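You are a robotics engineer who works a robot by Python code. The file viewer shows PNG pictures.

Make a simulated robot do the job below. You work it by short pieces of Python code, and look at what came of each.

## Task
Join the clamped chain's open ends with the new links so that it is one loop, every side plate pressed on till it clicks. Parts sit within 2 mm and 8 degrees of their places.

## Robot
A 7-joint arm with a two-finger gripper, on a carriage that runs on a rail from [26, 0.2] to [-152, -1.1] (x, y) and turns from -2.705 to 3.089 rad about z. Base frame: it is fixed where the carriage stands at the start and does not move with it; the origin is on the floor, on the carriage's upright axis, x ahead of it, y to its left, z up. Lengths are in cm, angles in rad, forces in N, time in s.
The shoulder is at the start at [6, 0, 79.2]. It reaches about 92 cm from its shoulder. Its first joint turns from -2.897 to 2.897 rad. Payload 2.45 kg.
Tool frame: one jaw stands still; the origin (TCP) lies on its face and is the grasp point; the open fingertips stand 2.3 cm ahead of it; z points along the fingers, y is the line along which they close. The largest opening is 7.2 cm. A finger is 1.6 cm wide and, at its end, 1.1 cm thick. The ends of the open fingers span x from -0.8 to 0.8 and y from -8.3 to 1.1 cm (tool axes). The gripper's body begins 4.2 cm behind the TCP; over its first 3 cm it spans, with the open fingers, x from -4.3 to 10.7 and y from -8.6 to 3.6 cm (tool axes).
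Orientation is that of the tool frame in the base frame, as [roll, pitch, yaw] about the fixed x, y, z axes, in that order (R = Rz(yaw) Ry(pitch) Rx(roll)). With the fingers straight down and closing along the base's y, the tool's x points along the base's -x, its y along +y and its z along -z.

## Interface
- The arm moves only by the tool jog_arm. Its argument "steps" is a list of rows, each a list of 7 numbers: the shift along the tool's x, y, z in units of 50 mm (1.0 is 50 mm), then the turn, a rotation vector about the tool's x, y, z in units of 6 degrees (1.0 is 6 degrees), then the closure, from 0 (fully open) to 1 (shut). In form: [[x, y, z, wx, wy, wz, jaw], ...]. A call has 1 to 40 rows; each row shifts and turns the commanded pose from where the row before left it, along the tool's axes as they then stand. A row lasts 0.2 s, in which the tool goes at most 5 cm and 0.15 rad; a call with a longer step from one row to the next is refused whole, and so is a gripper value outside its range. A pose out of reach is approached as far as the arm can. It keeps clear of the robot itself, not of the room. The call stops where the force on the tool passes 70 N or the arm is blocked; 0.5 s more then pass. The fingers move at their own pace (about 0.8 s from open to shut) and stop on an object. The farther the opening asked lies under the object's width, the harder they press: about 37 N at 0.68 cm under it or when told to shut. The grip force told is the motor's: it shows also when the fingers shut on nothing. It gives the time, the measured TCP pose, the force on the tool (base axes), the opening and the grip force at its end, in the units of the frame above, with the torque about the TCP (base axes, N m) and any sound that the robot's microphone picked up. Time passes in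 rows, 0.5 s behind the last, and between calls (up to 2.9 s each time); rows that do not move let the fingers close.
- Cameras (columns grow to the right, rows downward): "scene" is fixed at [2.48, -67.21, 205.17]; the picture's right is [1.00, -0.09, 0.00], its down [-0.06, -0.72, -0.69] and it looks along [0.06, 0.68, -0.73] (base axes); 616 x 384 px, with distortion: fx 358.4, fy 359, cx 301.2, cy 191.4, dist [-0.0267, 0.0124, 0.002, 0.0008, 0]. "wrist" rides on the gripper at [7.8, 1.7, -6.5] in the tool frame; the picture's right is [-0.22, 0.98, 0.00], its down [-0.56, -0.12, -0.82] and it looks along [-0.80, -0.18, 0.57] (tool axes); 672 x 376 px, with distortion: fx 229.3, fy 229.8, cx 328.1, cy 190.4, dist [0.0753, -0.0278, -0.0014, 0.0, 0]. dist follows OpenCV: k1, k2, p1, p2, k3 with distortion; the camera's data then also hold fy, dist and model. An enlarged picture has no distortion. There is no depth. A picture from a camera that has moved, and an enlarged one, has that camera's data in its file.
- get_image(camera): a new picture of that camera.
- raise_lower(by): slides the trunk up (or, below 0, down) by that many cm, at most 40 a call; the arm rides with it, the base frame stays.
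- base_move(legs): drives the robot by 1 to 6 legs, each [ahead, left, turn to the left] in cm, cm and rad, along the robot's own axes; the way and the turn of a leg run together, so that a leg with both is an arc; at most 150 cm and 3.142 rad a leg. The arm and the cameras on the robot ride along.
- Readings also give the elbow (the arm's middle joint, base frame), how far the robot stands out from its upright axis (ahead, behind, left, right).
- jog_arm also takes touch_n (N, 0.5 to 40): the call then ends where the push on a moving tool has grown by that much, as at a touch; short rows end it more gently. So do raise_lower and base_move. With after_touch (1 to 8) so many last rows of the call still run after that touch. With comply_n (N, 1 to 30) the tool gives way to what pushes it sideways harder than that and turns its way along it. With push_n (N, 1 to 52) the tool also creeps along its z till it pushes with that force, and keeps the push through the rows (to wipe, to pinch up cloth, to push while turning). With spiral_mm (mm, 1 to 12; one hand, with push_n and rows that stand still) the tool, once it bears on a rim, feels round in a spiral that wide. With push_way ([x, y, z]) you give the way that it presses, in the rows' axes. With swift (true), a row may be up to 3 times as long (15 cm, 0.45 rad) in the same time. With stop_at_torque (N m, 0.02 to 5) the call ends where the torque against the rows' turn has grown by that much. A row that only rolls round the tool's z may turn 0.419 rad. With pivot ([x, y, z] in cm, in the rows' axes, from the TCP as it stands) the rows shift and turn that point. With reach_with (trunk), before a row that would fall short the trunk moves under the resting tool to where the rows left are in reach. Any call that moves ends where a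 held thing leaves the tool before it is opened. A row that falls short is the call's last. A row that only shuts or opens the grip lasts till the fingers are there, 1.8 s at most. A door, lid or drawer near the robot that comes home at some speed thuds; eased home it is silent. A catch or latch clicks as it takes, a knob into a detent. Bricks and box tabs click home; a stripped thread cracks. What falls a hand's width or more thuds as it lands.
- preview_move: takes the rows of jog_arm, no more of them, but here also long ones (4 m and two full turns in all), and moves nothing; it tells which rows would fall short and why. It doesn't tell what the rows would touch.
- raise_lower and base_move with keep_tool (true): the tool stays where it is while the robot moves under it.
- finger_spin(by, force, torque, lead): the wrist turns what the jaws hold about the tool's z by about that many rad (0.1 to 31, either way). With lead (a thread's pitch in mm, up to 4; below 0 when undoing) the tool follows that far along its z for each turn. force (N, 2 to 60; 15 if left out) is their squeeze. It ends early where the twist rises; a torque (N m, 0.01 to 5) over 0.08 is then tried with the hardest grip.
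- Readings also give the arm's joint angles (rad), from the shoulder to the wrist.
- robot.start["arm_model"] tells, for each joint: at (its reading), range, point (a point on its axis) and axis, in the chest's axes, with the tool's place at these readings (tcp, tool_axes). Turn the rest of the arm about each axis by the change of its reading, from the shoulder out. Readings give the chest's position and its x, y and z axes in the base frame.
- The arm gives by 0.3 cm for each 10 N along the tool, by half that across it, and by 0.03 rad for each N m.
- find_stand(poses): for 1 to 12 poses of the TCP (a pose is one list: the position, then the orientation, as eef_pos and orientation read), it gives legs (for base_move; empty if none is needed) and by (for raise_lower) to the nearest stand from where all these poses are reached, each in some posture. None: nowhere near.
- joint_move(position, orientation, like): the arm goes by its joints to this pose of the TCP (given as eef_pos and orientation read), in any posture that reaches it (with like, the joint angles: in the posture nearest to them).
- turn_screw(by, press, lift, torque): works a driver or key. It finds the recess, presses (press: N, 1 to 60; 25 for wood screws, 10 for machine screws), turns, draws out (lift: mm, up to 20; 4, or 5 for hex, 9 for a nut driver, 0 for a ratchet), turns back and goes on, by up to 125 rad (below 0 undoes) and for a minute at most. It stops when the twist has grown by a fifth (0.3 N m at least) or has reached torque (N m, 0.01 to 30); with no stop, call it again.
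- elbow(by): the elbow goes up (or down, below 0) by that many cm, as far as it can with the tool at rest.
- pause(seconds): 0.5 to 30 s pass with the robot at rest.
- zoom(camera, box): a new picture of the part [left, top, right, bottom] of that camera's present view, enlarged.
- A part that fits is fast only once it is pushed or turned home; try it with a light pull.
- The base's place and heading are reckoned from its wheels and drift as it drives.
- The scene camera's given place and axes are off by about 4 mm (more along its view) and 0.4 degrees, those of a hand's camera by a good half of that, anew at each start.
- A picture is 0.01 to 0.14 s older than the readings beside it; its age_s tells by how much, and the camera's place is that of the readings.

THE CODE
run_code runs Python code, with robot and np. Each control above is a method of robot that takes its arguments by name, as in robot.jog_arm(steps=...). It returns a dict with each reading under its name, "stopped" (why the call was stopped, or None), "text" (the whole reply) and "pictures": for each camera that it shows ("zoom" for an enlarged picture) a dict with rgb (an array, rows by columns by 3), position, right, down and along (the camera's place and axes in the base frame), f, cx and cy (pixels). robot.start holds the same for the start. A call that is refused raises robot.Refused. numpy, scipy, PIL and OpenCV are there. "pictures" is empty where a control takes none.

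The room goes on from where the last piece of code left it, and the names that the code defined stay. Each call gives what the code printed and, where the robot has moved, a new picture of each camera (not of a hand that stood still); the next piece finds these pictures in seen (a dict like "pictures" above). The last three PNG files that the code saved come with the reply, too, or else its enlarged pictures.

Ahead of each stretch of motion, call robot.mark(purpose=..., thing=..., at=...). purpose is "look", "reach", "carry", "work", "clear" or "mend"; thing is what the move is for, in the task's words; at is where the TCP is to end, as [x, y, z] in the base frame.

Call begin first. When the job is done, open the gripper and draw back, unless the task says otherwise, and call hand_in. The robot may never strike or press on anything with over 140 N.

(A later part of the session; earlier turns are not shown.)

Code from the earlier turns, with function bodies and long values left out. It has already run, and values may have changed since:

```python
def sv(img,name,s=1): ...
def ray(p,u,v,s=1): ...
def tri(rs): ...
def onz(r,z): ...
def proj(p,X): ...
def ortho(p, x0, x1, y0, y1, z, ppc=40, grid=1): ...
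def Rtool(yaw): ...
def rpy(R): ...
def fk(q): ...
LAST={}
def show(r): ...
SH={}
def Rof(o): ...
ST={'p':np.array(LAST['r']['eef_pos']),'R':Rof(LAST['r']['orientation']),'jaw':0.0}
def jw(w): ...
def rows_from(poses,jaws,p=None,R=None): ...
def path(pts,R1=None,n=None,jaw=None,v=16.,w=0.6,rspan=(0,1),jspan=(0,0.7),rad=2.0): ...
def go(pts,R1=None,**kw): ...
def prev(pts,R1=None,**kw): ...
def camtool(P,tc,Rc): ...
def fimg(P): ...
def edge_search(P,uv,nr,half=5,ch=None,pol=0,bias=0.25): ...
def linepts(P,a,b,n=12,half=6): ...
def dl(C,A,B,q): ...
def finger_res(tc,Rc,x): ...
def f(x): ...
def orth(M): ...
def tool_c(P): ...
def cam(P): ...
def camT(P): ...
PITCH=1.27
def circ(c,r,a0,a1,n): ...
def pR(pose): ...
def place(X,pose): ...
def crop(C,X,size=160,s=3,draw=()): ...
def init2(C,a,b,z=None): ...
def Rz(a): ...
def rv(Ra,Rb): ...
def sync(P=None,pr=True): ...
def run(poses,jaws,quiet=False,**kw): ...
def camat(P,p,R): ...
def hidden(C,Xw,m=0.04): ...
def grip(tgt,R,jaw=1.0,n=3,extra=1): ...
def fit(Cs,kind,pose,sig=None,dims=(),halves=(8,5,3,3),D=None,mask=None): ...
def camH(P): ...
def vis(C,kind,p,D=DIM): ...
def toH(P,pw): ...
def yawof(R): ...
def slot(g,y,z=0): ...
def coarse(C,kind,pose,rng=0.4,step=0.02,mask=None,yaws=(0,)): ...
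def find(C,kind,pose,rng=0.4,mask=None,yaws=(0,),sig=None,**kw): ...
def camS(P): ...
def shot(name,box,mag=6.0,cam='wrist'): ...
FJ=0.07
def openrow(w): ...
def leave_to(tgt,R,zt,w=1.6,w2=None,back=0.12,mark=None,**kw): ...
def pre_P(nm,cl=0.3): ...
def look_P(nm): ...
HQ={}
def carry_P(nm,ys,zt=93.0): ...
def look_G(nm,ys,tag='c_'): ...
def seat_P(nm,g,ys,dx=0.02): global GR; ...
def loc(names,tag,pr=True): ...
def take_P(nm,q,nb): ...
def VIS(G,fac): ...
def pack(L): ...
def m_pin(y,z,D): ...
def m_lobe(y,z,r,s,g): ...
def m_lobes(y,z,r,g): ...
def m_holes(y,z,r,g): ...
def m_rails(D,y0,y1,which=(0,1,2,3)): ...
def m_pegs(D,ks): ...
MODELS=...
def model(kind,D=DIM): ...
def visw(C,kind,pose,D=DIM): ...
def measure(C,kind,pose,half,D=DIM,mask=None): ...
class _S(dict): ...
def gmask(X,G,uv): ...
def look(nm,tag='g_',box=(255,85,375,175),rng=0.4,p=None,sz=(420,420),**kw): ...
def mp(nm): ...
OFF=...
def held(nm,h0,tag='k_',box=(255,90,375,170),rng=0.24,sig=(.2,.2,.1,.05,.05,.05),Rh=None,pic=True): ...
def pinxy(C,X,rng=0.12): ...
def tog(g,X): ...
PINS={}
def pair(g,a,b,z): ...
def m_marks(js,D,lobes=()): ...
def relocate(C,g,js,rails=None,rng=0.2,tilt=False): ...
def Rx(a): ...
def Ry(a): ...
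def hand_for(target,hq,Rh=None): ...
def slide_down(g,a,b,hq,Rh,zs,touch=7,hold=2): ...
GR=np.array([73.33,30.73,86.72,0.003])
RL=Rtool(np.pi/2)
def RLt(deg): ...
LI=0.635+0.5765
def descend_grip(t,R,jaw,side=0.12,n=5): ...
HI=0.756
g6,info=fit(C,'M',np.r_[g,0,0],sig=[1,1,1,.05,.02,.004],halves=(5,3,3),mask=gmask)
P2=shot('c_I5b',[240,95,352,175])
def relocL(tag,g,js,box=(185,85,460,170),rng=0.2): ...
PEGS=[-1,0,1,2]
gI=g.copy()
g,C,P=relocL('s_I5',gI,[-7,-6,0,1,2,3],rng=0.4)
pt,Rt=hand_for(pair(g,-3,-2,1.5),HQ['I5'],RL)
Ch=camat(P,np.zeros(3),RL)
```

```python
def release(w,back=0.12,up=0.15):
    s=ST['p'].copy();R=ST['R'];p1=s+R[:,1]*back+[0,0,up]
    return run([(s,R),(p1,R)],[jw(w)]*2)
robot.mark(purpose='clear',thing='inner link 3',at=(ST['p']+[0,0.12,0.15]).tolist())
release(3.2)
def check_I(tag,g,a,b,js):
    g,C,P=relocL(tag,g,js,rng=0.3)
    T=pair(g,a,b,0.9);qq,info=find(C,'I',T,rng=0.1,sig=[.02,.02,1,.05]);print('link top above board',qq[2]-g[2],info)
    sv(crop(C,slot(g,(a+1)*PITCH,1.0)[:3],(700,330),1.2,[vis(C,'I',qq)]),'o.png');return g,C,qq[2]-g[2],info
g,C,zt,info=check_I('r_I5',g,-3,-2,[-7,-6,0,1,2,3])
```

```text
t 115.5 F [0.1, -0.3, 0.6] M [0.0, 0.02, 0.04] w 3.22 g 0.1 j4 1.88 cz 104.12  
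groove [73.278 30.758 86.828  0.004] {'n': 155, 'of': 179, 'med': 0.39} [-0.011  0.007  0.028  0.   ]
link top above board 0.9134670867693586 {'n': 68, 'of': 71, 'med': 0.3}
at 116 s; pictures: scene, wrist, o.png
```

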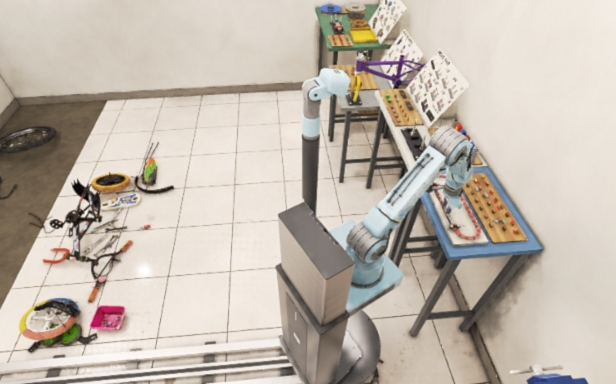

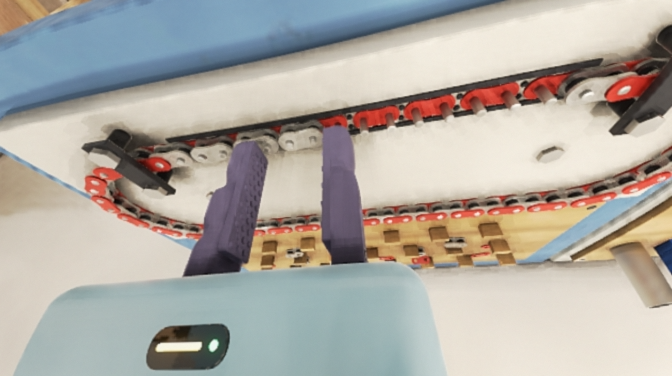

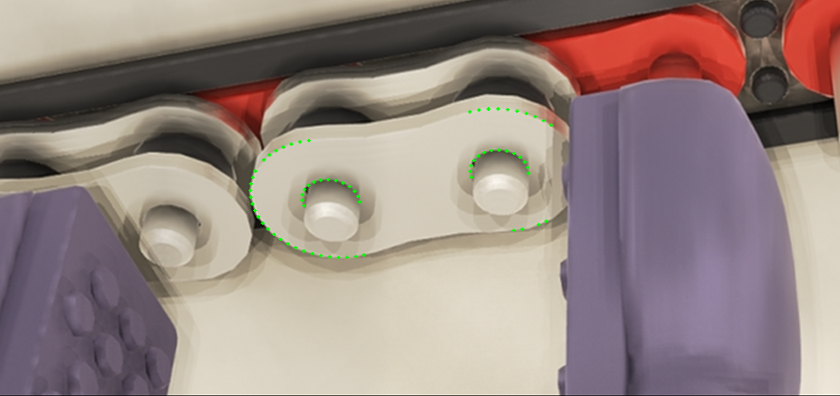

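```python
POSTS=[(x0+0.0444*i,y0-4.677*i) for x0,y0,n in[(89.62,42.73,6),(94.29,45.135,7),(98.97,47.52,8)] for i in range(n)]
_hid=hidden
def hidden(C,Xw,m=0.04):
    out=_hid(C,Xw,m)
    if C['position'][2]>50:
        o=C['position'];d=Xw-o
        for x,y in POSTS:
            c=np.array([x,y,0])+OFF
            if np.abs(Xw[:,:2]-c[:2]).max(1).min()>4: continue
            t1=(c+[-.4,-.85,85]-o)/d;t2=(c+[.4,.85,87.27]-o)/d
            tn=np.minimum(t1,t2).max(1);tf=np.maximum(t1,t2).min(1);out|=(tn<tf)&(tn<0.995)&(tf>0)
    return out
def upd_pins(C,g,js):
    for j in js:
        X,info=pinxy(C,place(PINS[j][None],g)[0])
        if info['n']>=13:
            n=tog(g,X);print('  pin',j,n-[0,(j+.5)*PITCH,1.12],info['n']);PINS[j]=n
def to_L(nm,Rh,x,mark,zt=92.0,up=0.9,cl=0.3,L=LI):
    th=np.arcsin(Rh[0,2]);zt_=-2.3*np.cos(th)
    t,R=hand_for(mp(nm),np.array([2.3*np.sin(th)+x,FJ-L-cl,zt_-up,0]),Rh)
    robot.mark(purpose='reach',thing=mark,at=(t-[0,0,up]).tolist())
    go([np.r_[ST['p'][:2],zt],np.r_[t[:2],max(zt,t[2]+0.9)],t],R,rad=1.2,rspan=(0.15,0.95),jaw=jw(2*L+0.8),jspan=(0.15,1))
    return look(nm,box=(235,75,360,170),sz=(620,400))
def take_L(nm,q,Rh,x,d=0.22):
    th=np.arcsin(Rh[0,2])
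    h0=np.array([2.3*np.sin(th)+x,FJ-LI-0.06,-2.3*np.cos(th)+x*np.tan(th)+d,0]);t,R=hand_for(q,h0,Rh)
    descend_grip(t,R,jw(2.0))
    P=shot('k_'+nm,[240,95,352,175]);C=camS(P);p0=np.r_[place(np.array([[0,0.06,0]]),q)[0],q[3],0,0]
    w,info=find(C,'J',p0,rng=0.2,sig=(.2,.2,.04,.05,.02,.02))
    a=yawof(ST['R'])-yawof(Rh);hq=np.r_[Rz(-a)@(w[:3]-ST['p']),w[3]-a];print('held',hq,'tilt',w[4:],info,'planned',h0)
    sv(crop(C,w[:3]-[0,0,0.1],(360,300),1.4,[vis(C,'J',w)]),'o.png')
    HQ[nm]=hq;return info['n']>30 and 2.2<LAST['r']['gripper_width']<2.5
def carry_L(nm,Rh,a,js,mark,dx=-0.25,h=0.4):
    pt,Rt=hand_for(pair(GR,a,a+1,1.21+h+HI),HQ[nm],Rh)
    robot.mark(purpose='carry',thing=mark,at=(pt-[0,0,0.5+h]).tolist())
    go([ST['p']+[dx,0,3.4],pt+[0,0,1.7],pt],Rt,rad=1.2,rspan=(0.2,0.85))
    g,C,P=relocL('c_'+nm,GR,js,rng=0.3)
    h2,info=fit(camat(P,np.zeros(3),Rh),'J',np.r_[HQ[nm],0,0],sig=(.2,.2,.005,.02,.02,.03),halves=(5,3,3));print('held',h2,info)
    pt,Rt=hand_for(pair(g,a,a+1,1.21+h+HI),HQ[nm],Rh);print('to go',pt-ST['p'],rv(Rt,ST['R']))
    sv(crop(C,slot(g,(a+1)*PITCH,1.3)[:3],(900,360),1.0,[vis(C,'M',g)]),'chk.png');return g
upd_pins(C,g,[-4,-3,-2,0,1,2,3,4])
GR=np.array([73.3,30.75,86.77,0.004])
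q=to_L('I6',RL,0.1,'inner link 4')
if take_L('I6',q,RL,0.1): g=carry_L('I6',RL,-1,[-7,-6,-5,-4,2,3,4],'inner link 4')
```

```text
pin -4 [-0.026 -0.022 -0.   ] 14
  pin -3 [-0.022 -0.021  0.   ] 15
  pin -2 [-0.024 -0.03   0.   ] 17
  pin 0 [-0.027  0.017 -0.   ] 20
  pin 1 [-0.028  0.021 -0.   ] 18
  pin 2 [-0.027 -0.024 -0.   ] 16
  pin 3 [-0.023 -0.018 -0.   ] 15
t 118.5 F [-0.2, -0.5, 0.4] M [0.02, 0.01, -0.01] w 3.22 g 0.1 j4 1.21 cz 104.16  
I6 [92.964 21.024 86.55   0.236] {'n': 102, 'of': 102, 'med': 0.26} d [-0.081 -0.046  0.016  0.002]
t 120.4 F [0.0, 0.5, -0.1] M [0.0, -0.01, -0.03] w 2.32 g 18.0 j4 1.216 cz 104.16  ['mean force: [-0.12, 0.17, -0.66]']
held [ 0.112 -1.139 -2.023 -0.001] tilt [ 0.003 -0.007] {'n': 90, 'of': 94, 'med': 0.23} planned [ 0.1   -1.202 -2.08   0.   ]
t 123.6 F [0.1, -0.2, -0.8] M [0.0, -0.05, 0.01] w 2.32 g 17.9 j4 1.827 cz 104.16  
groove [73.294 30.758 86.797  0.003] {'n': 166, 'of': 185, 'med': 0.4} [-0.006  0.008  0.027 -0.001]
held [ 0.11  -1.13  -2.024 -0.005  0.001 -0.016] {'n': 71, 'of': 82, 'med': 0.33}
to go [-0.005  0.008  0.027] [ 0.     0.    -0.001]
at 124 s; pictures: scene, wrist, o.png, chk.png
```

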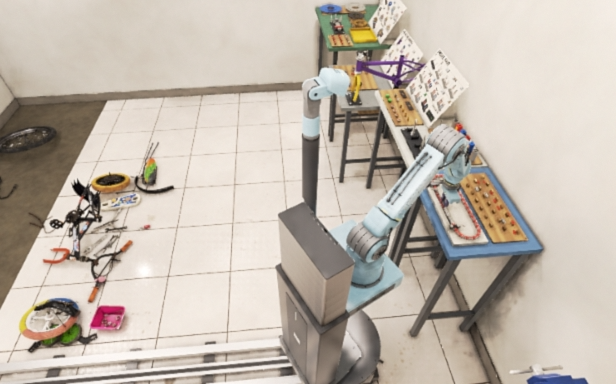

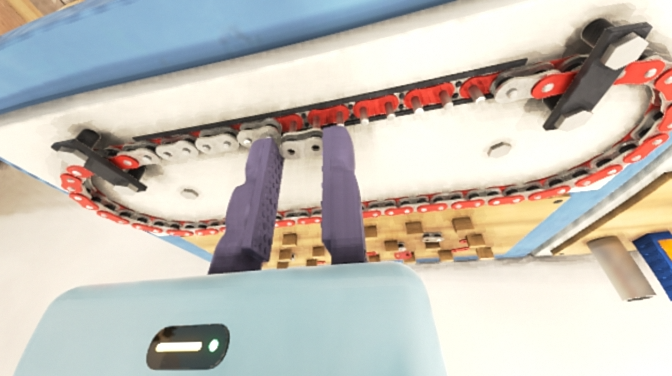

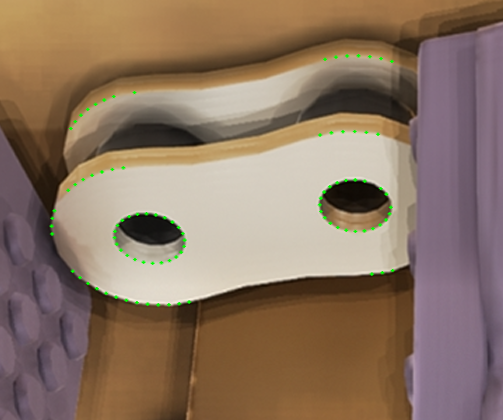

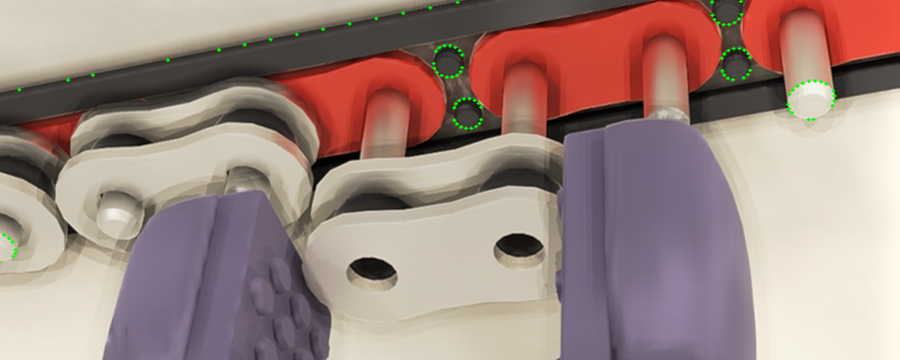

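```python
PINS[-1]=PINS[-2]+[0,PITCH,0]
def thread_L(nm,g,a,Rh,js,jr):
    hq=HQ[nm];th=np.arcsin(Rh[0,2]);d=hq[2]-(-2.3*np.cos(th)+(hq[0]-0.2-2.3*np.sin(th))*np.tan(th));zr=1.21+0.09+d
    r=slide_down(g,a,a+1,hq,Rh,[2.24,2.1,2.0,1.92,1.83]+list(np.linspace(1.83,zr,4)[1:]),touch=4)
    g2,C,P=relocL('s_'+nm,g,js,rng=0.4)
    pt,Rt=hand_for(pair(g2,a,a+1,zr),hq,Rh);print('to go',pt-ST['p'])
    if r['stopped'] or abs((pt-ST['p'])[2])>0.12:
        sv(crop(C,slot(g2,(a+1)*PITCH,1.0)[:3],(700,330),1.4,[]),'o.png');return None
    robot.mark(purpose='clear',thing='inner link',at=(ST['p']+[0,0.12,0.15]).tolist())
    release(3.2);g3,C,zt,info=check_I('r_'+nm,g2,a,a+1,js);upd_pins(C,g3,jr);PINS[a+2]=PINS[a+1]+[0,PITCH,0]
    return g3 if abs(zt-0.91)<0.06 and info['n']>30 else None
g,C,P=relocL('c_I6',g,[-7,2,3,4]);upd_pins(C,g,[-6,-5,-4,-3,1,2,3,4])
g3=thread_L('I6',g,-1,RL,[-7,2,3,4],[-4,-3,-2,-1,0,2,3,4,5])
```

```text
groove [73.295 30.759 86.789  0.001] {'n': 133, 'of': 145, 'med': 0.34} [ 0.001  0.001 -0.007 -0.001]
  pin -5 [-0.018  0.008 -0.   ] 15
  pin -4 [-0.009 -0.028 -0.   ] 14
  pin 2 [-0.026 -0.024 -0.   ] 18
  pin 3 [-0.026 -0.021 -0.   ] 19
  pin 4 [-0.027 -0.019 -0.   ] 17
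first step [-0.005 -0.02  -0.107]
t 125.7 F [0.0, 0.2, -0.7] M [0.0, -0.01, -0.01] w 2.32 g 17.9 j4 1.831 cz 104.16  ['mean force: [0.28, 0.26, 0.2]']
groove [73.253 30.747 86.807  0.005] {'n': 109, 'of': 124, 'med': 0.33} [-0.042 -0.012  0.018  0.004]
to go [-0.046 -0.012  0.018]
t 127.0 F [-1.2, 0.2, 0.1] M [0.01, -0.01, 0.01] w 3.19 g 0.0 j4 1.826 cz 104.16  
groove [73.237 30.74  86.826  0.005] {'n': 112, 'of': 118, 'med': 0.31} [-0.016 -0.007  0.019  0.   ]
link top above board 0.9241397276933725 {'n': 63, 'of': 71, 'med': 0.3}
  pin -4 [-0.012 -0.033 -0.   ] 14
  pin -1 [ 0.041 -0.041  0.   ] 13
  pin 0 [ 0.054 -0.035 -0.   ] 18
  pin 2 [-0.026 -0.024 -0.   ] 17
  pin 3 [-0.022 -0.022 -0.   ] 15
  pin 4 [-0.024 -0.02  -0.   ] 16
  pin 5 [-0.024 -0.016 -0.   ] 17
at 127 s; pictures: scene, wrist, o.png
```

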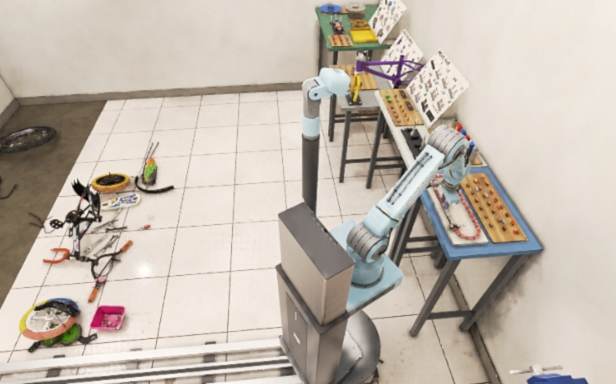

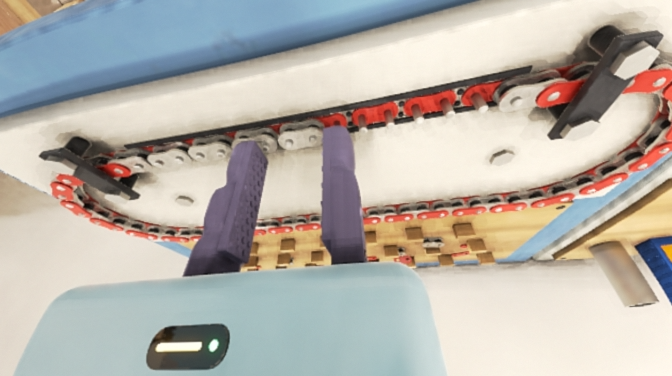

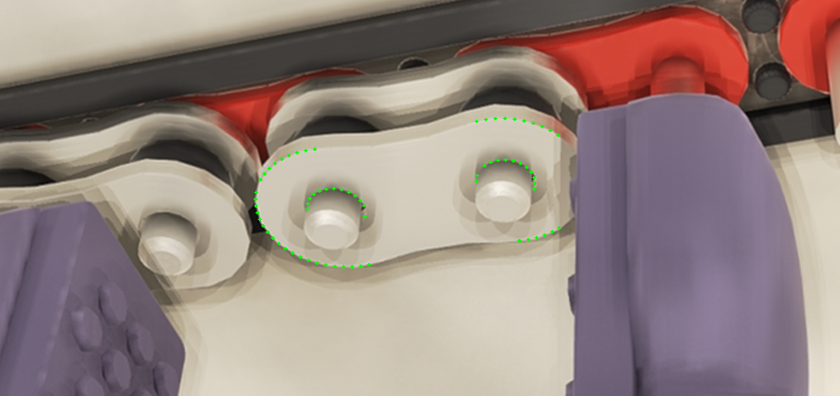

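```python
GR=np.array([73.27,30.75,86.8,0.004]);PINS[1][0]=0.01
q=to_L('I7',RL,-0.15,'inner link 5')
if take_L('I7',q,RL,-0.15):
    PEGS=[1,2,3];g=carry_L('I7',RL,1,[-4,-1,2,3,4,5],'inner link 5',dx=0.25,h=1.15)
    upd_pins(camS(SH['c_I7']),g,[-2,-1,0,1,2,3,4,5,6,7])
```

```text
t 130.3 F [0.1, 0.9, -0.6] M [0.01, 0.0, 0.03] w 3.19 g 0.1 j4 0.984 cz 104.15  
I7 [96.311 20.924 86.461  0.116] {'n': 105, 'of': 106, 'med': 0.24} d [-0.069 -0.083 -0.073 -0.003]
t 132.2 F [-0.3, 0.1, -0.1] M [-0.01, -0.04, 0.01] w 2.32 g 17.9 j4 1.0 cz 104.15  ['mean force: [-0.11, -0.39, -0.02]']
held [-0.031 -1.164 -2.002 -0.012] tilt [-0.012 -0.007] {'n': 82, 'of': 85, 'med': 0.26} planned [-0.15  -1.202 -2.08   0.   ]
t 136.1 F [0.1, -0.2, 0.1] M [-0.03, 0.0, -0.03] w 2.32 g 17.6 j4 1.765 cz 104.15  
groove [73.325 30.713 86.766  0.005] {'n': 180, 'of': 196, 'med': 0.37} [ 0.055 -0.037 -0.034  0.001]
held [-0.035 -1.153 -2.002 -0.011 -0.012 -0.019] {'n': 77, 'of': 80, 'med': 0.34}
to go [ 0.053 -0.037 -0.034] [0.    0.    0.001]
  pin -2 [ 0.024 -0.046  0.   ] 15
  pin -1 [ 0.041 -0.042  0.   ] 17
  pin 0 [ 0.052 -0.038 -0.   ] 17
  pin 1 [ 0.055 -0.037 -0.   ] 18
  pin 2 [-0.026 -0.03  -0.   ] 19
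  pin 3 [-0.025 -0.027 -0.   ] 19
  pin 4 [-0.025 -0.022 -0.   ] 17
  pin 5 [-0.025 -0.018 -0.   ] 19
  pin 6 [ 0.019  0.014 -0.   ] 17
  pin 7 [ 0.02   0.017 -0.   ] 16
at 136 s; pictures: scene, wrist, o.png, chk.png
```

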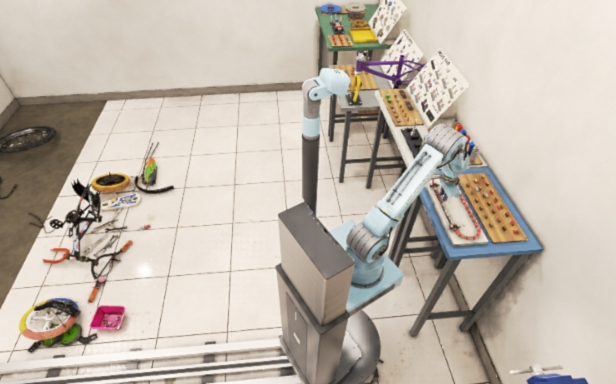

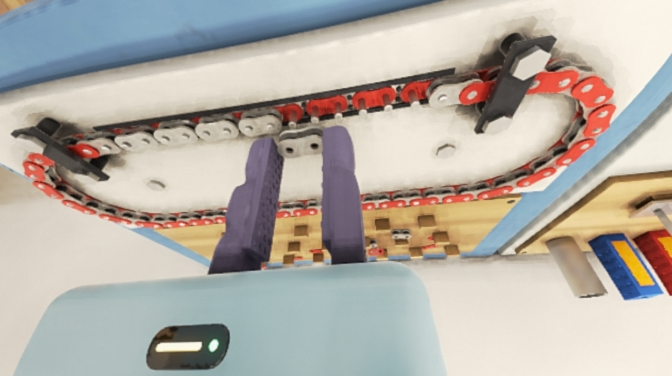

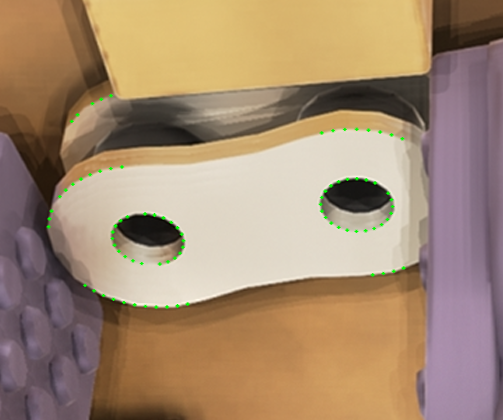

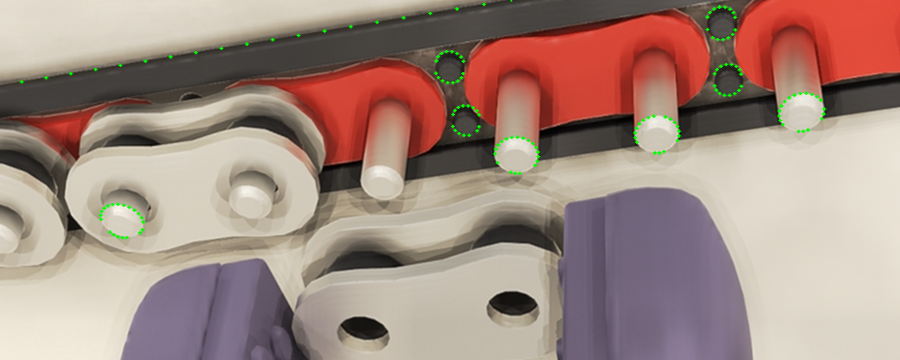

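```python
def pair(g,a,b,z,k=0.7):
    A,B=place(np.array([PINS[a],PINS[b]]),g);d=B-A;c=(A+B)/2;y=np.arctan2(-d[0],d[1])
    return np.array([c[0],c[1],g[2]+z,g[3]+k*(y-g[3])])
def near_L(nm,g,a,Rh,js):
    pt,Rt=hand_for(pair(g,a,a+1,1.21+0.25+HI),HQ[nm],Rh);pt=pt+[-0.02,0,0]
    go([pt+[0,0,0.45],pt],Rt,n=4,rad=0.3,rspan=(0,0.75))
    g2,C,P=relocL('d_'+nm,g,js);pt,Rt=hand_for(pair(g2,a,a+1,1.21+0.25+HI),HQ[nm],Rh);print('to go',pt-ST['p']);return g2
def thread_L(nm,g,a,Rh,js,jr):
    hq=HQ[nm];th=np.arcsin(Rh[0,2]);d=hq[2]-(-2.3*np.cos(th)+(hq[0]-0.2-2.3*np.sin(th))*np.tan(th));zr=1.21+0.09+d
    r=slide_down(g,a,a+1,hq,Rh,[2.1,2.02,1.93,1.84]+list(np.linspace(1.84,zr,3)[1:]),touch=4)
    g2,C,P=relocL('s_'+nm,g,js,rng=0.4)
    pt,Rt=hand_for(pair(g2,a,a+1,zr),hq,Rh);print('to go',pt-ST['p'])
    if r['stopped'] or abs((pt-ST['p'])[2])>0.12:
        sv(crop(C,slot(g2,(a+1)*PITCH,1.0)[:3],(700,330),1.4,[]),'o.png');return None
    robot.mark(purpose='clear',thing='inner link',at=(ST['p']+[0,0.12,0.15]).tolist())
    release(3.2);g3,C,zt,info=check_I('r_'+nm,g2,a,a+1,js);upd_pins(C,g3,jr)
    return g3 if abs(zt-0.91)<0.06 and info['n']>30 else None
HQ['I7']=np.array([-0.035,-1.155,-2.0,-0.011])
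g=near_L('I7',g,1,RL,[-2,-1,4,5,6,7])
g3=thread_L('I7',g,1,RL,[4,5,6,7],[-2,-1,0,1,2,4,5,6,7])
```

```text
t 137.1 F [0.3, -0.2, 0.3] M [-0.01, 0.01, -0.04] w 2.32 g 17.8 j4 1.768 cz 104.15  
groove [73.283 30.757 86.821  0.001] {'n': 162, 'of': 189, 'med': 0.37} [-0.042  0.044  0.055 -0.003]
to go [-0.01   0.044  0.055]
first step [-0.01   0.044 -0.061]
t 138.9 F [0.2, -0.9, 0.1] M [0.01, 0.0, -0.03] w 2.32 g 18.5 j4 1.77 cz 104.15  ['mean force: [-0.12, -0.09, -0.02]']
groove [73.263 30.802 86.785 -0.002] {'n': 124, 'of': 139, 'med': 0.39} [-0.019  0.045 -0.035 -0.003]
to go [-0.009  0.045 -0.035]
t 139.8 F [0.5, -0.1, -0.1] M [0.03, 0.0, -0.03] w 3.2 g 0.0 j4 1.766 cz 104.15  
groove [73.258 30.87  86.886 -0.001] {'n': 128, 'of': 145, 'med': 0.4} [-0.006  0.068  0.101  0.001]
link top above board 0.9025730530141374 {'n': 24, 'of': 27, 'med': 0.49}
  pin -2 [ 0.023 -0.056  0.   ] 13
  pin 1 [ 0.065 -0.097 -0.   ] 14
  pin 4 [-0.024 -0.026 -0.   ] 19
  pin 5 [-0.024 -0.021 -0.   ] 15
  pin 6 [ 0.02   0.015 -0.   ] 16
at 140 s; pictures: scene, wrist, o.png
```

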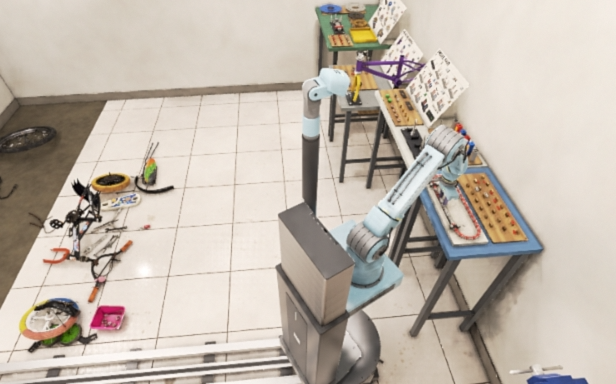

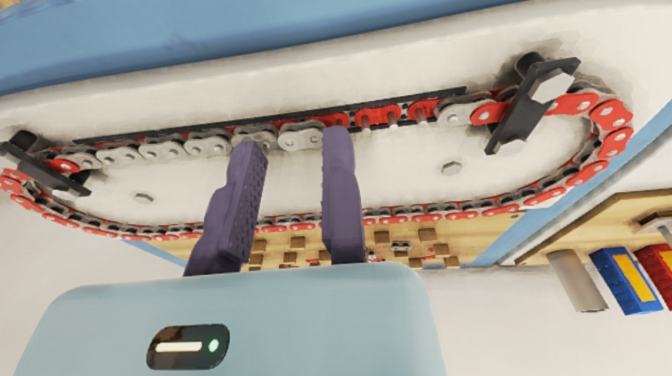

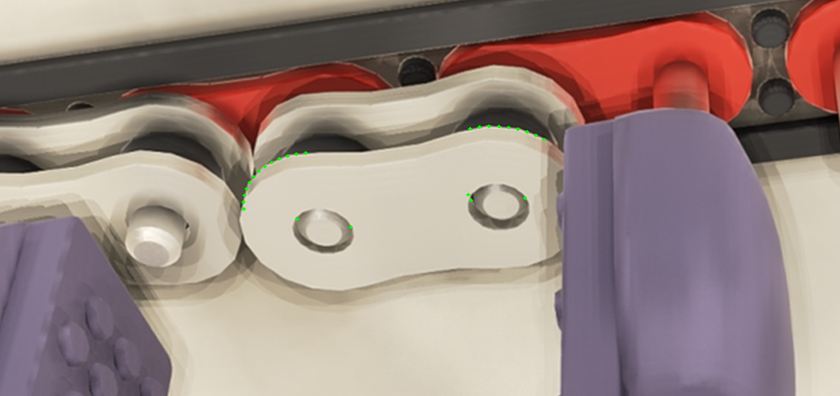

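```python
P=shot('r2_I7',[240,100,372,165]);C=camS(P);sv(P['rgb'],'o.png',2)
g,C2,_=relocL('r3_I7',g,[4,5,6,7],rng=0.3)
T=pair(g,1,2,1.2);T[1]-=0.02
qq,info=find(C,'J',np.r_[T,0,0],rng=0.1,sig=[.03,.1,.2,.05,.05,.05]);print(tog(g,qq[:3]),qq[3:],info)
T=pair(g,-1,0,0.91);qq,info=find(C,'J',np.r_[T,0,0],rng=0.1,sig=[.03,.1,.2,.05,.05,.05]);print(tog(g,qq[:3]),qq[3:],info)
print('tips above board',ST['p'][2]-2.3-g[2],tog(g,ST['p']))
```

```text
groove [73.261 30.872 86.882 -0.001] {'n': 122, 'of': 141, 'med': 0.29} [-0.022  0.115  0.061 -0.002]
[-0.018  2.481  1.222] [ 0.037  0.022 -0.017] {'n': 101, 'of': 107, 'med': 0.34}
[ 0.022 -0.047  0.928] [ 0.002  0.005 -0.015] {'n': 52, 'of': 58, 'med': 0.27}
tips above board 1.3891108067961113 [-0.008  3.667  3.689]
at 140 s; pictures: o.png
```

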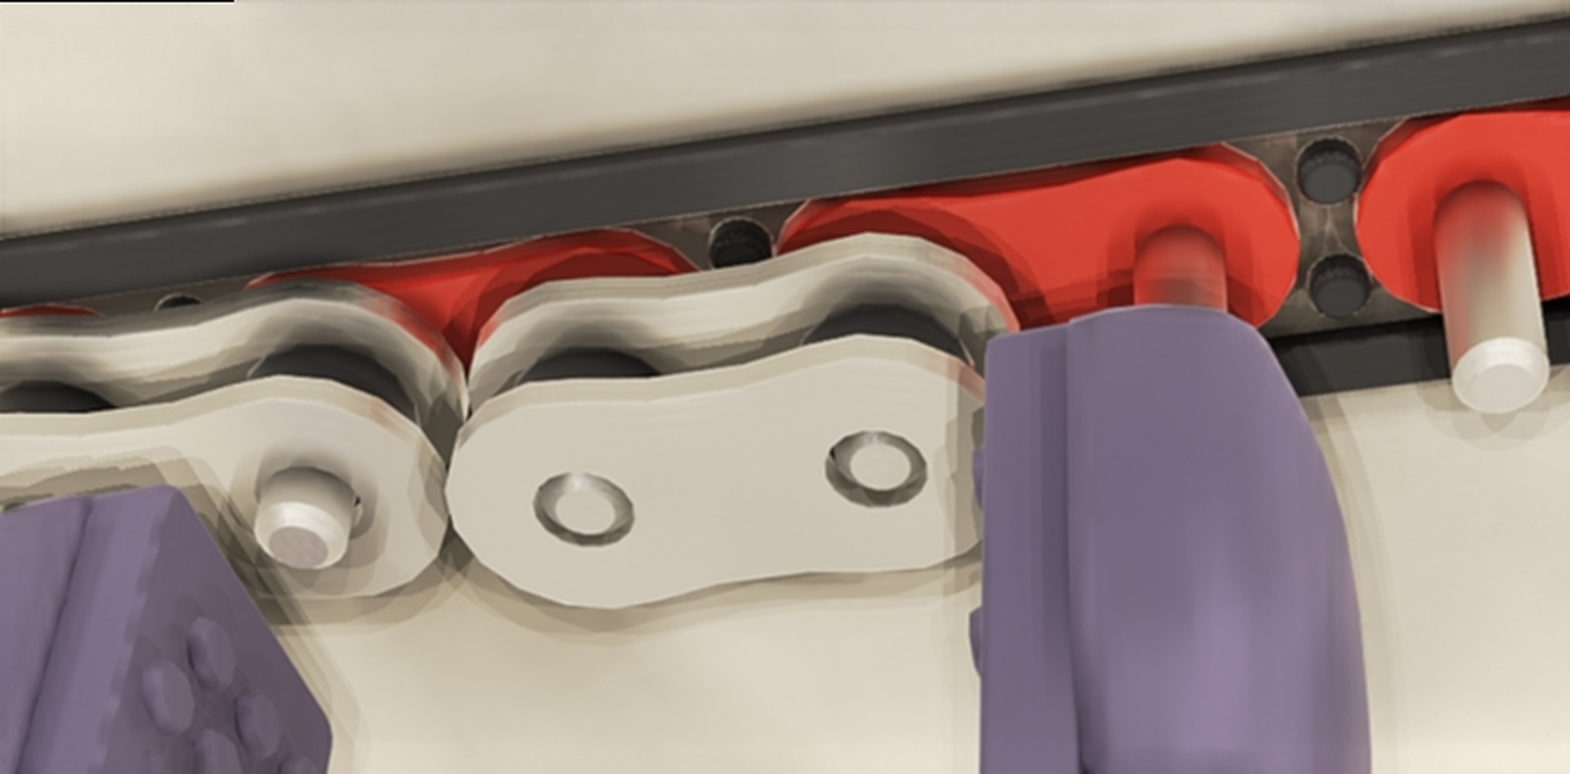

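```python
GR=np.array([73.28,30.8,86.8,0.002]);RL6=RLt(6);OFF=np.array([0.07,-0.22,-0.1])
PINS[1]=np.array([0.01,1.5*PITCH-0.06,1.12]);PINS[2]=np.array([-0.04,2.5*PITCH-0.05,1.12]);PINS[3]=np.array([-0.03,3.5*PITCH-0.05,1.12])
q=to_L('I3',RL6,-0.35,'inner link 6',up=1.0)
```

```text
t 143.1 F [-0.9, -0.1, 0.8] M [0.05, 0.01, 0.02] w 3.2 g 0.0 j4 0.689 cz 104.15  
I3 [95.568 36.14  86.624  0.058] {'n': 91, 'of': 92, 'med': 0.27} d [ 0.04   0.051  0.114 -0.006]
at 143 s; pictures: scene, wrist, o.png
```

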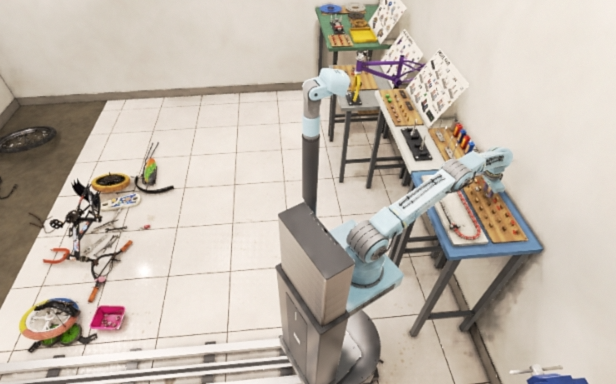

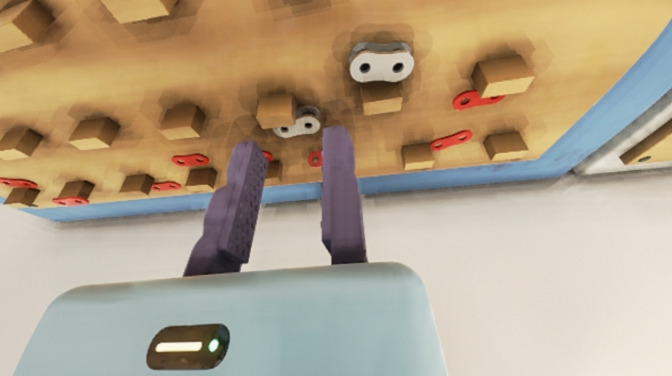

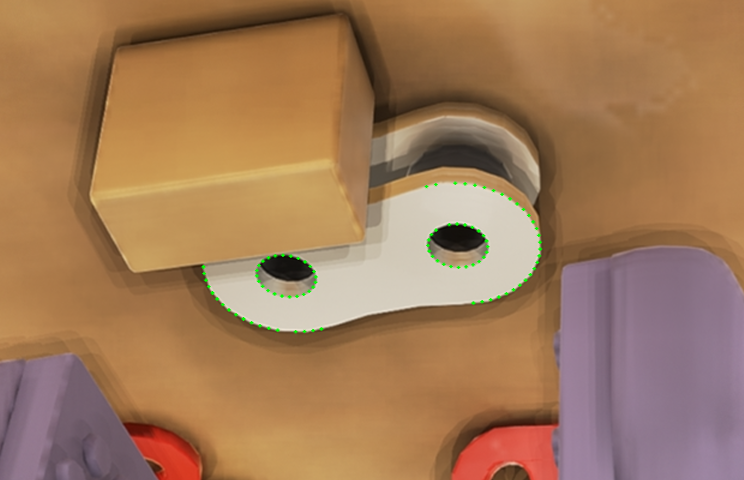

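```python
P=shot('t3',[130,110,540,215])
d0=loc(['I2'],'aI3')
ok=take_L('I3',q,RL6,-0.35);d1=loc(['I2'],'bI3');print('by neighbour: link in hand',q[:3]+(d1-d0)-ST['p'],'hand off by',d0-d1)
if ok:
    PEGS=[2,3];g=carry_L('I3',RL6,3,[-2,-1,4,5,6,7],'inner link 6',dx=0.25,h=1.3)
    upd_pins(camS(SH['c_I3']),g,[-2,-1,0,3,4,5,6,7])
    Ch=camat(SH['c_I3'],np.zeros(3),RL6);print(fit(Ch,'J',np.r_[HQ['I3'],0,0],sig=(.2,.2,.2,.05,.01,.03),halves=(5,3,3)))
```

```text
loc I2 [ 0.033  0.071  0.154 -0.006] {'n': 98, 'of': 102, 'med': 0.4}
t 144.9 F [0.4, 0.1, -0.2] M [-0.02, 0.02, -0.01] w 2.33 g 17.7 j4 0.693 cz 104.15  ['mean force: [0.04, -0.57, 0.2]']
held [-0.176 -1.129 -2.1    0.016] tilt [ 0.011 -0.003] {'n': 76, 'of': 77, 'med': 0.2} planned [-0.11  -1.202 -2.104  0.   ]
  loc I2 [-0.     0.058  0.106 -0.005] {'n': 99, 'of': 103, 'med': 0.41}
by neighbour: link in hand [-0.073 -1.219 -2.152] hand off by [0.034 0.013 0.048]
t 148.2 F [0.7, -0.2, 0.0] M [0.0, 0.01, 0.02] w 2.33 g 17.7 j4 1.751 cz 104.19  
groove [73.271 30.756 86.68   0.004] {'n': 112, 'of': 133, 'med': 0.35} [-0.009 -0.044 -0.12   0.002]
held [-0.171 -1.121 -2.101  0.009  0.008 -0.034] {'n': 68, 'of': 81, 'med': 0.36}
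to go [-0.019 -0.044 -0.12 ] [ 0.    -0.     0.002]
  pin -1 [ 0.041 -0.049  0.   ] 15
  pin 0 [ 0.03  -0.051 -0.   ] 14
  pin 3 [-0.002 -0.038 -0.   ] 18
  pin 4 [-0.025 -0.026 -0.   ] 17
  pin 5 [-0.025 -0.02  -0.   ] 19
  pin 6 [ 0.021  0.012 -0.   ] 18
  pin 7 [ 0.019  0.016 -0.   ] 13
(array([-0.126, -1.138, -2.145, -0.001, -0.001, -0.033]), {'n': 73, 'of': 81, 'med': 0.37})
at 148 s; pictures: scene, wrist, o.png, chk.png
```

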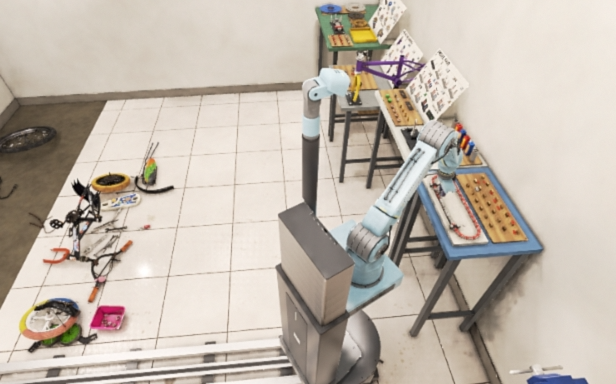

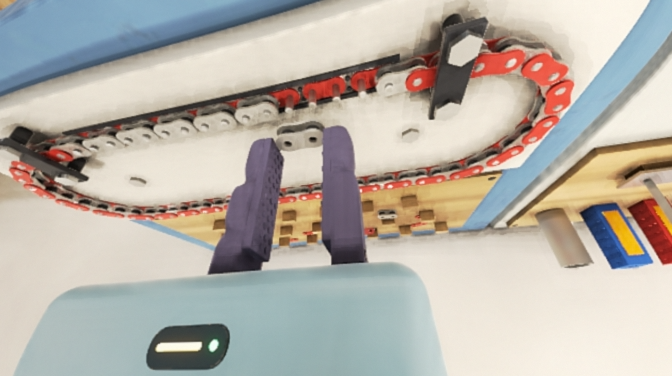

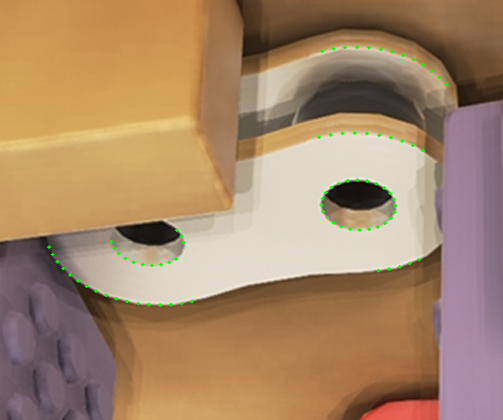

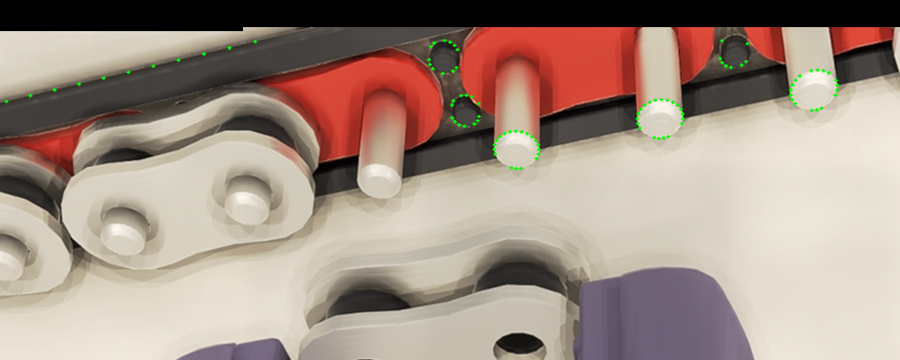

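```python
upd_pins(camS(SH['c_I3']),g,[1,2])
HQ['I3']=np.array([-0.123,-1.136,-2.145,0.002])
g=near_L('I3',g,3,RL6,[-2,-1,0,1,6,7])
g3=thread_L('I3',g,3,RL6,[-2,-1,0,6,7],[1,2,3,4,6,7])
```

```text
pin 1 [ 0.032 -0.048 -0.   ] 15
  pin 2 [-0.014 -0.04  -0.   ] 17
t 149.3 F [0.2, -0.4, 0.2] M [-0.02, -0.01, 0.02] w 2.33 g 18.4 j4 1.759 cz 104.19  
groove [73.235 30.716 86.718  0.003] {'n': 106, 'of': 139, 'med': 0.37} [-0.036 -0.04   0.039 -0.   ]
to go [-0.013 -0.04   0.039]
first step [-0.013 -0.04  -0.077]
t 151.1 F [-0.4, -0.4, -0.8] M [0.02, 0.0, 0.01] w 2.33 g 17.5 j4 1.763 cz 104.19  ['mean force: [0.13, -0.23, -0.38]']
groove [73.265 30.738 86.811  0.004] {'n': 88, 'of': 125, 'med': 0.37} [0.03  0.021 0.093 0.001]
to go [0.025 0.021 0.093]
t 152.0 F [0.6, 0.0, 0.3] M [-0.01, 0.01, -0.01] w 3.21 g 0.0 j4 1.759 cz 104.19  
groove [73.264 30.794 86.905  0.005] {'n': 80, 'of': 119, 'med': 0.43} [-0.001  0.057  0.094  0.001]
link top above board 0.8770978341329965 {'n': 23, 'of': 29, 'med': 0.37}
  pin 2 [ 0.002 -0.047 -0.   ] 13
  pin 3 [ 0.002 -0.036  0.   ] 16
  pin 4 [ 0.014 -0.074 -0.   ] 14
  pin 6 [ 0.02   0.011 -0.   ] 15
  pin 7 [ 0.018  0.014 -0.   ] 15
at 152 s; pictures: scene, wrist, o.png
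```

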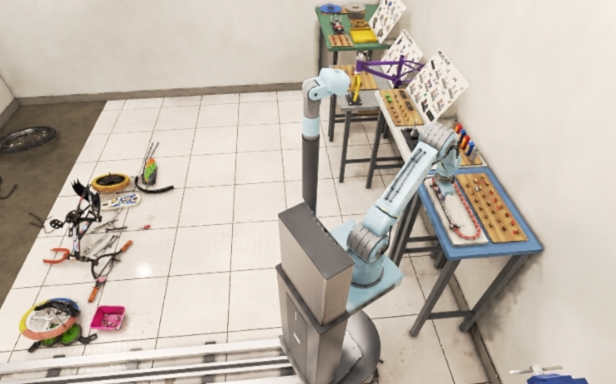

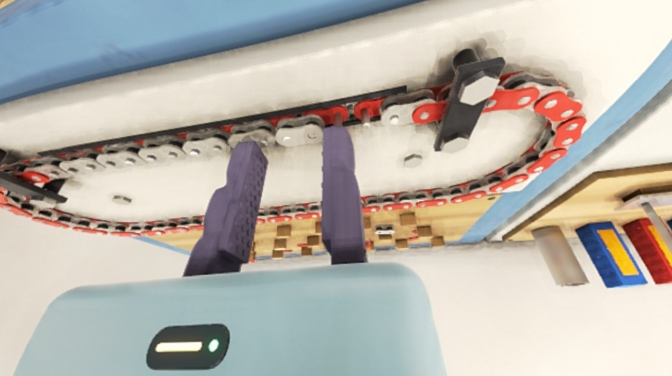

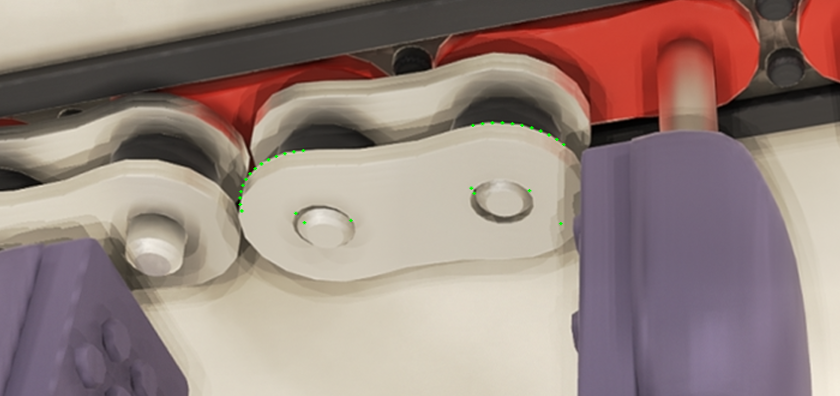

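```python
GR=np.array([73.27,30.76,86.78,0.004]);OFF=np.array([0.09,-0.18,-0.02])
q=to_L('I2',RL6,0.25,'inner link 7',up=1.0)
d0=loc(['S1'],'aI2')
ok=take_L('I2',q,RL6,0.25);d1=loc(['S1'],'bI2');a_=yawof(ST['R'])-np.pi/2;print('by neighbour: link in hand',Rz(-a_)@(q[:3]+(d1-d0)-ST['p']),'hand off by',d0-d1)
if ok:
    PINS[5]=np.array([-0.01,5.5*PITCH-0.05,1.12])
    PEGS=[3];g=carry_L('I2',RL6,5,[0,1,2,6,7],'inner link 7',dx=-0.25,h=1.2)
    upd_pins(camS(SH['c_I2']),g,[0,1,2,3,4,5,6,7])
    Ch=camat(SH['c_I2'],np.zeros(3),RL6);print(fit(Ch,'J',np.r_[HQ['I2'],0,0],sig=(.2,.2,.2,.05,.01,.03),halves=(5,3,3)))
```

```text
t 154.9 F [-0.4, 0.1, 0.3] M [0.01, 0.01, 0.0] w 3.21 g 0.0 j4 0.675 cz 104.12  
I2 [93.149 40.198 86.568 -0.178] {'n': 90, 'of': 93, 'med': 0.24} d [ 0.053  0.008 -0.007 -0.009]
  loc S1 [ 0.08  -0.027 -0.01  -0.011] {'n': 41, 'of': 41, 'med': 0.21}
t 156.8 F [0.4, 0.4, 0.3] M [0.02, -0.02, 0.02] w 2.32 g 17.4 j4 0.689 cz 104.12  ['mean force: [0.4, 0.0, -0.04]']
held [ 0.45  -1.153 -2.046 -0.004] tilt [-0.    -0.004] {'n': 81, 'of': 91, 'med': 0.33} planned [ 0.49  -1.202 -2.041  0.   ]
  loc S1 [ 0.02  -0.056 -0.039 -0.016] {'n': 22, 'of': 22, 'med': 0.16}
by neighbour: link in hand [nan nan nan] hand off by [nan nan nan]
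t 160.1 F [-0.3, -0.6, -0.1] M [-0.02, -0.01, 0.03] w 2.32 g 17.7 j4 1.707 cz 104.06  
groove [73.262 30.75  86.839  0.001] {'n': 91, 'of': 126, 'med': 0.29} [-0.008 -0.01   0.059 -0.003]
held [ 0.45  -1.143 -2.046 -0.008 -0.004 -0.021] {'n': 68, 'of': 76, 'med': 0.3}
to go [ 0.022 -0.008  0.059] [ 0.     0.    -0.003]
  pin 0 [ 0.031 -0.051 -0.   ] 15
  pin 1 [ 0.032 -0.049 -0.   ] 15
  pin 2 [ 0.004 -0.048 -0.   ] 14
  pin 3 [ 0.005 -0.043 -0.   ] 16
  pin 4 [-0.018 -0.033 -0.   ] 16
  pin 5 [-0.004 -0.031 -0.   ] 15
  pin 6 [ 0.019  0.009 -0.   ] 16
  pin 7 [ 0.02   0.014 -0.   ] 17
(array([ 0.45 , -1.143, -2.047, -0.006, -0.003, -0.018]), {'n': 64, 'of': 72, 'med': 0.31})
at 160 s; pictures: scene, wrist, o.png, chk.png
```

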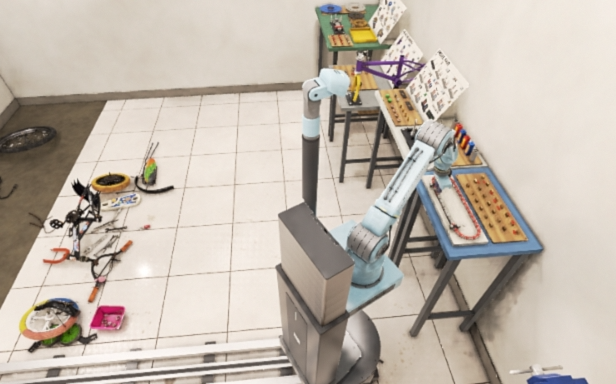

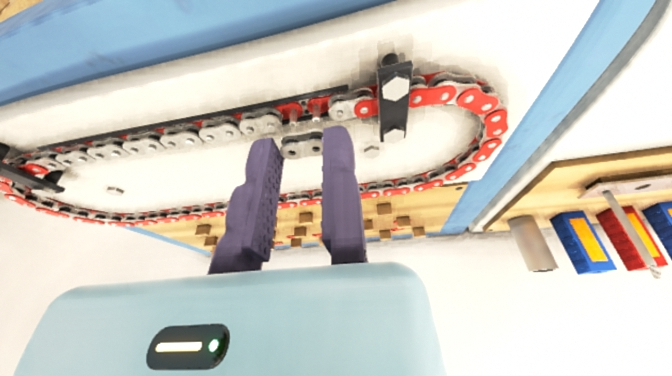

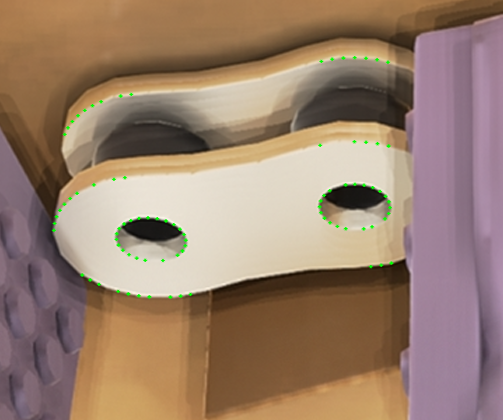

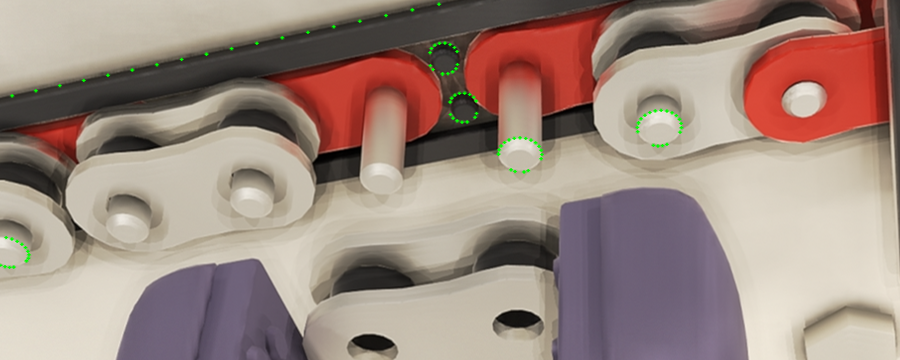

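```python
HQ['I2']=np.array([0.456,-1.143-0.01,-2.046,-0.006])
PINS[8]=np.array([0.02,8.5*PITCH+0.015,1.12]);upd_pins(camS(SH['c_I2']),g,[8])
g=near_L('I2',g,5,RL6,[0,1,2,3,8])
g3=thread_L('I2',g,5,RL6,[0,1,2,8],[3,4,5,6])
```

```text
pin 8 [ 0.022  0.02  -0.   ] 16
t 161.4 F [-0.1, 0.2, -0.7] M [0.0, -0.01, -0.01] w 2.32 g 17.5 j4 1.709 cz 104.06  
groove [73.263 30.714 86.758  0.003] {'n': 68, 'of': 99, 'med': 0.34} [ 0.001 -0.036 -0.081  0.002]
to go [-0.    -0.037 -0.081]
first step [-0.    -0.037 -0.197]
t 163.1 F [0.6, 0.0, 0.5] M [-0.01, 0.01, 0.0] w 2.32 g 17.1 j4 1.712 cz 104.06  ['mean force: [0.03, -0.2, 0.14]']
groove [73.288 30.698 86.851  0.006] {'n': 47, 'of': 60, 'med': 0.28} [ 0.025 -0.016  0.093  0.003]
to go [ 0.003 -0.018  0.093]
t 164.5 F [-0.6, -0.5, -1.1] M [0.01, 0.01, 0.03] w 3.2 g 0.1 j4 1.707 cz 104.06  
groove [73.28  30.748 86.86   0.006] {'n': 50, 'of': 65, 'med': 0.3} [-0.009  0.05   0.009  0.001]
link top above board 0.9323962482715871 {'n': 65, 'of': 72, 'med': 0.31}
  pin 4 [ 0.014  0.003 -0.   ] 14
  pin 5 [ 0.05   0.007 -0.   ] 15
at 165 s; pictures: scene, wrist, o.png
```

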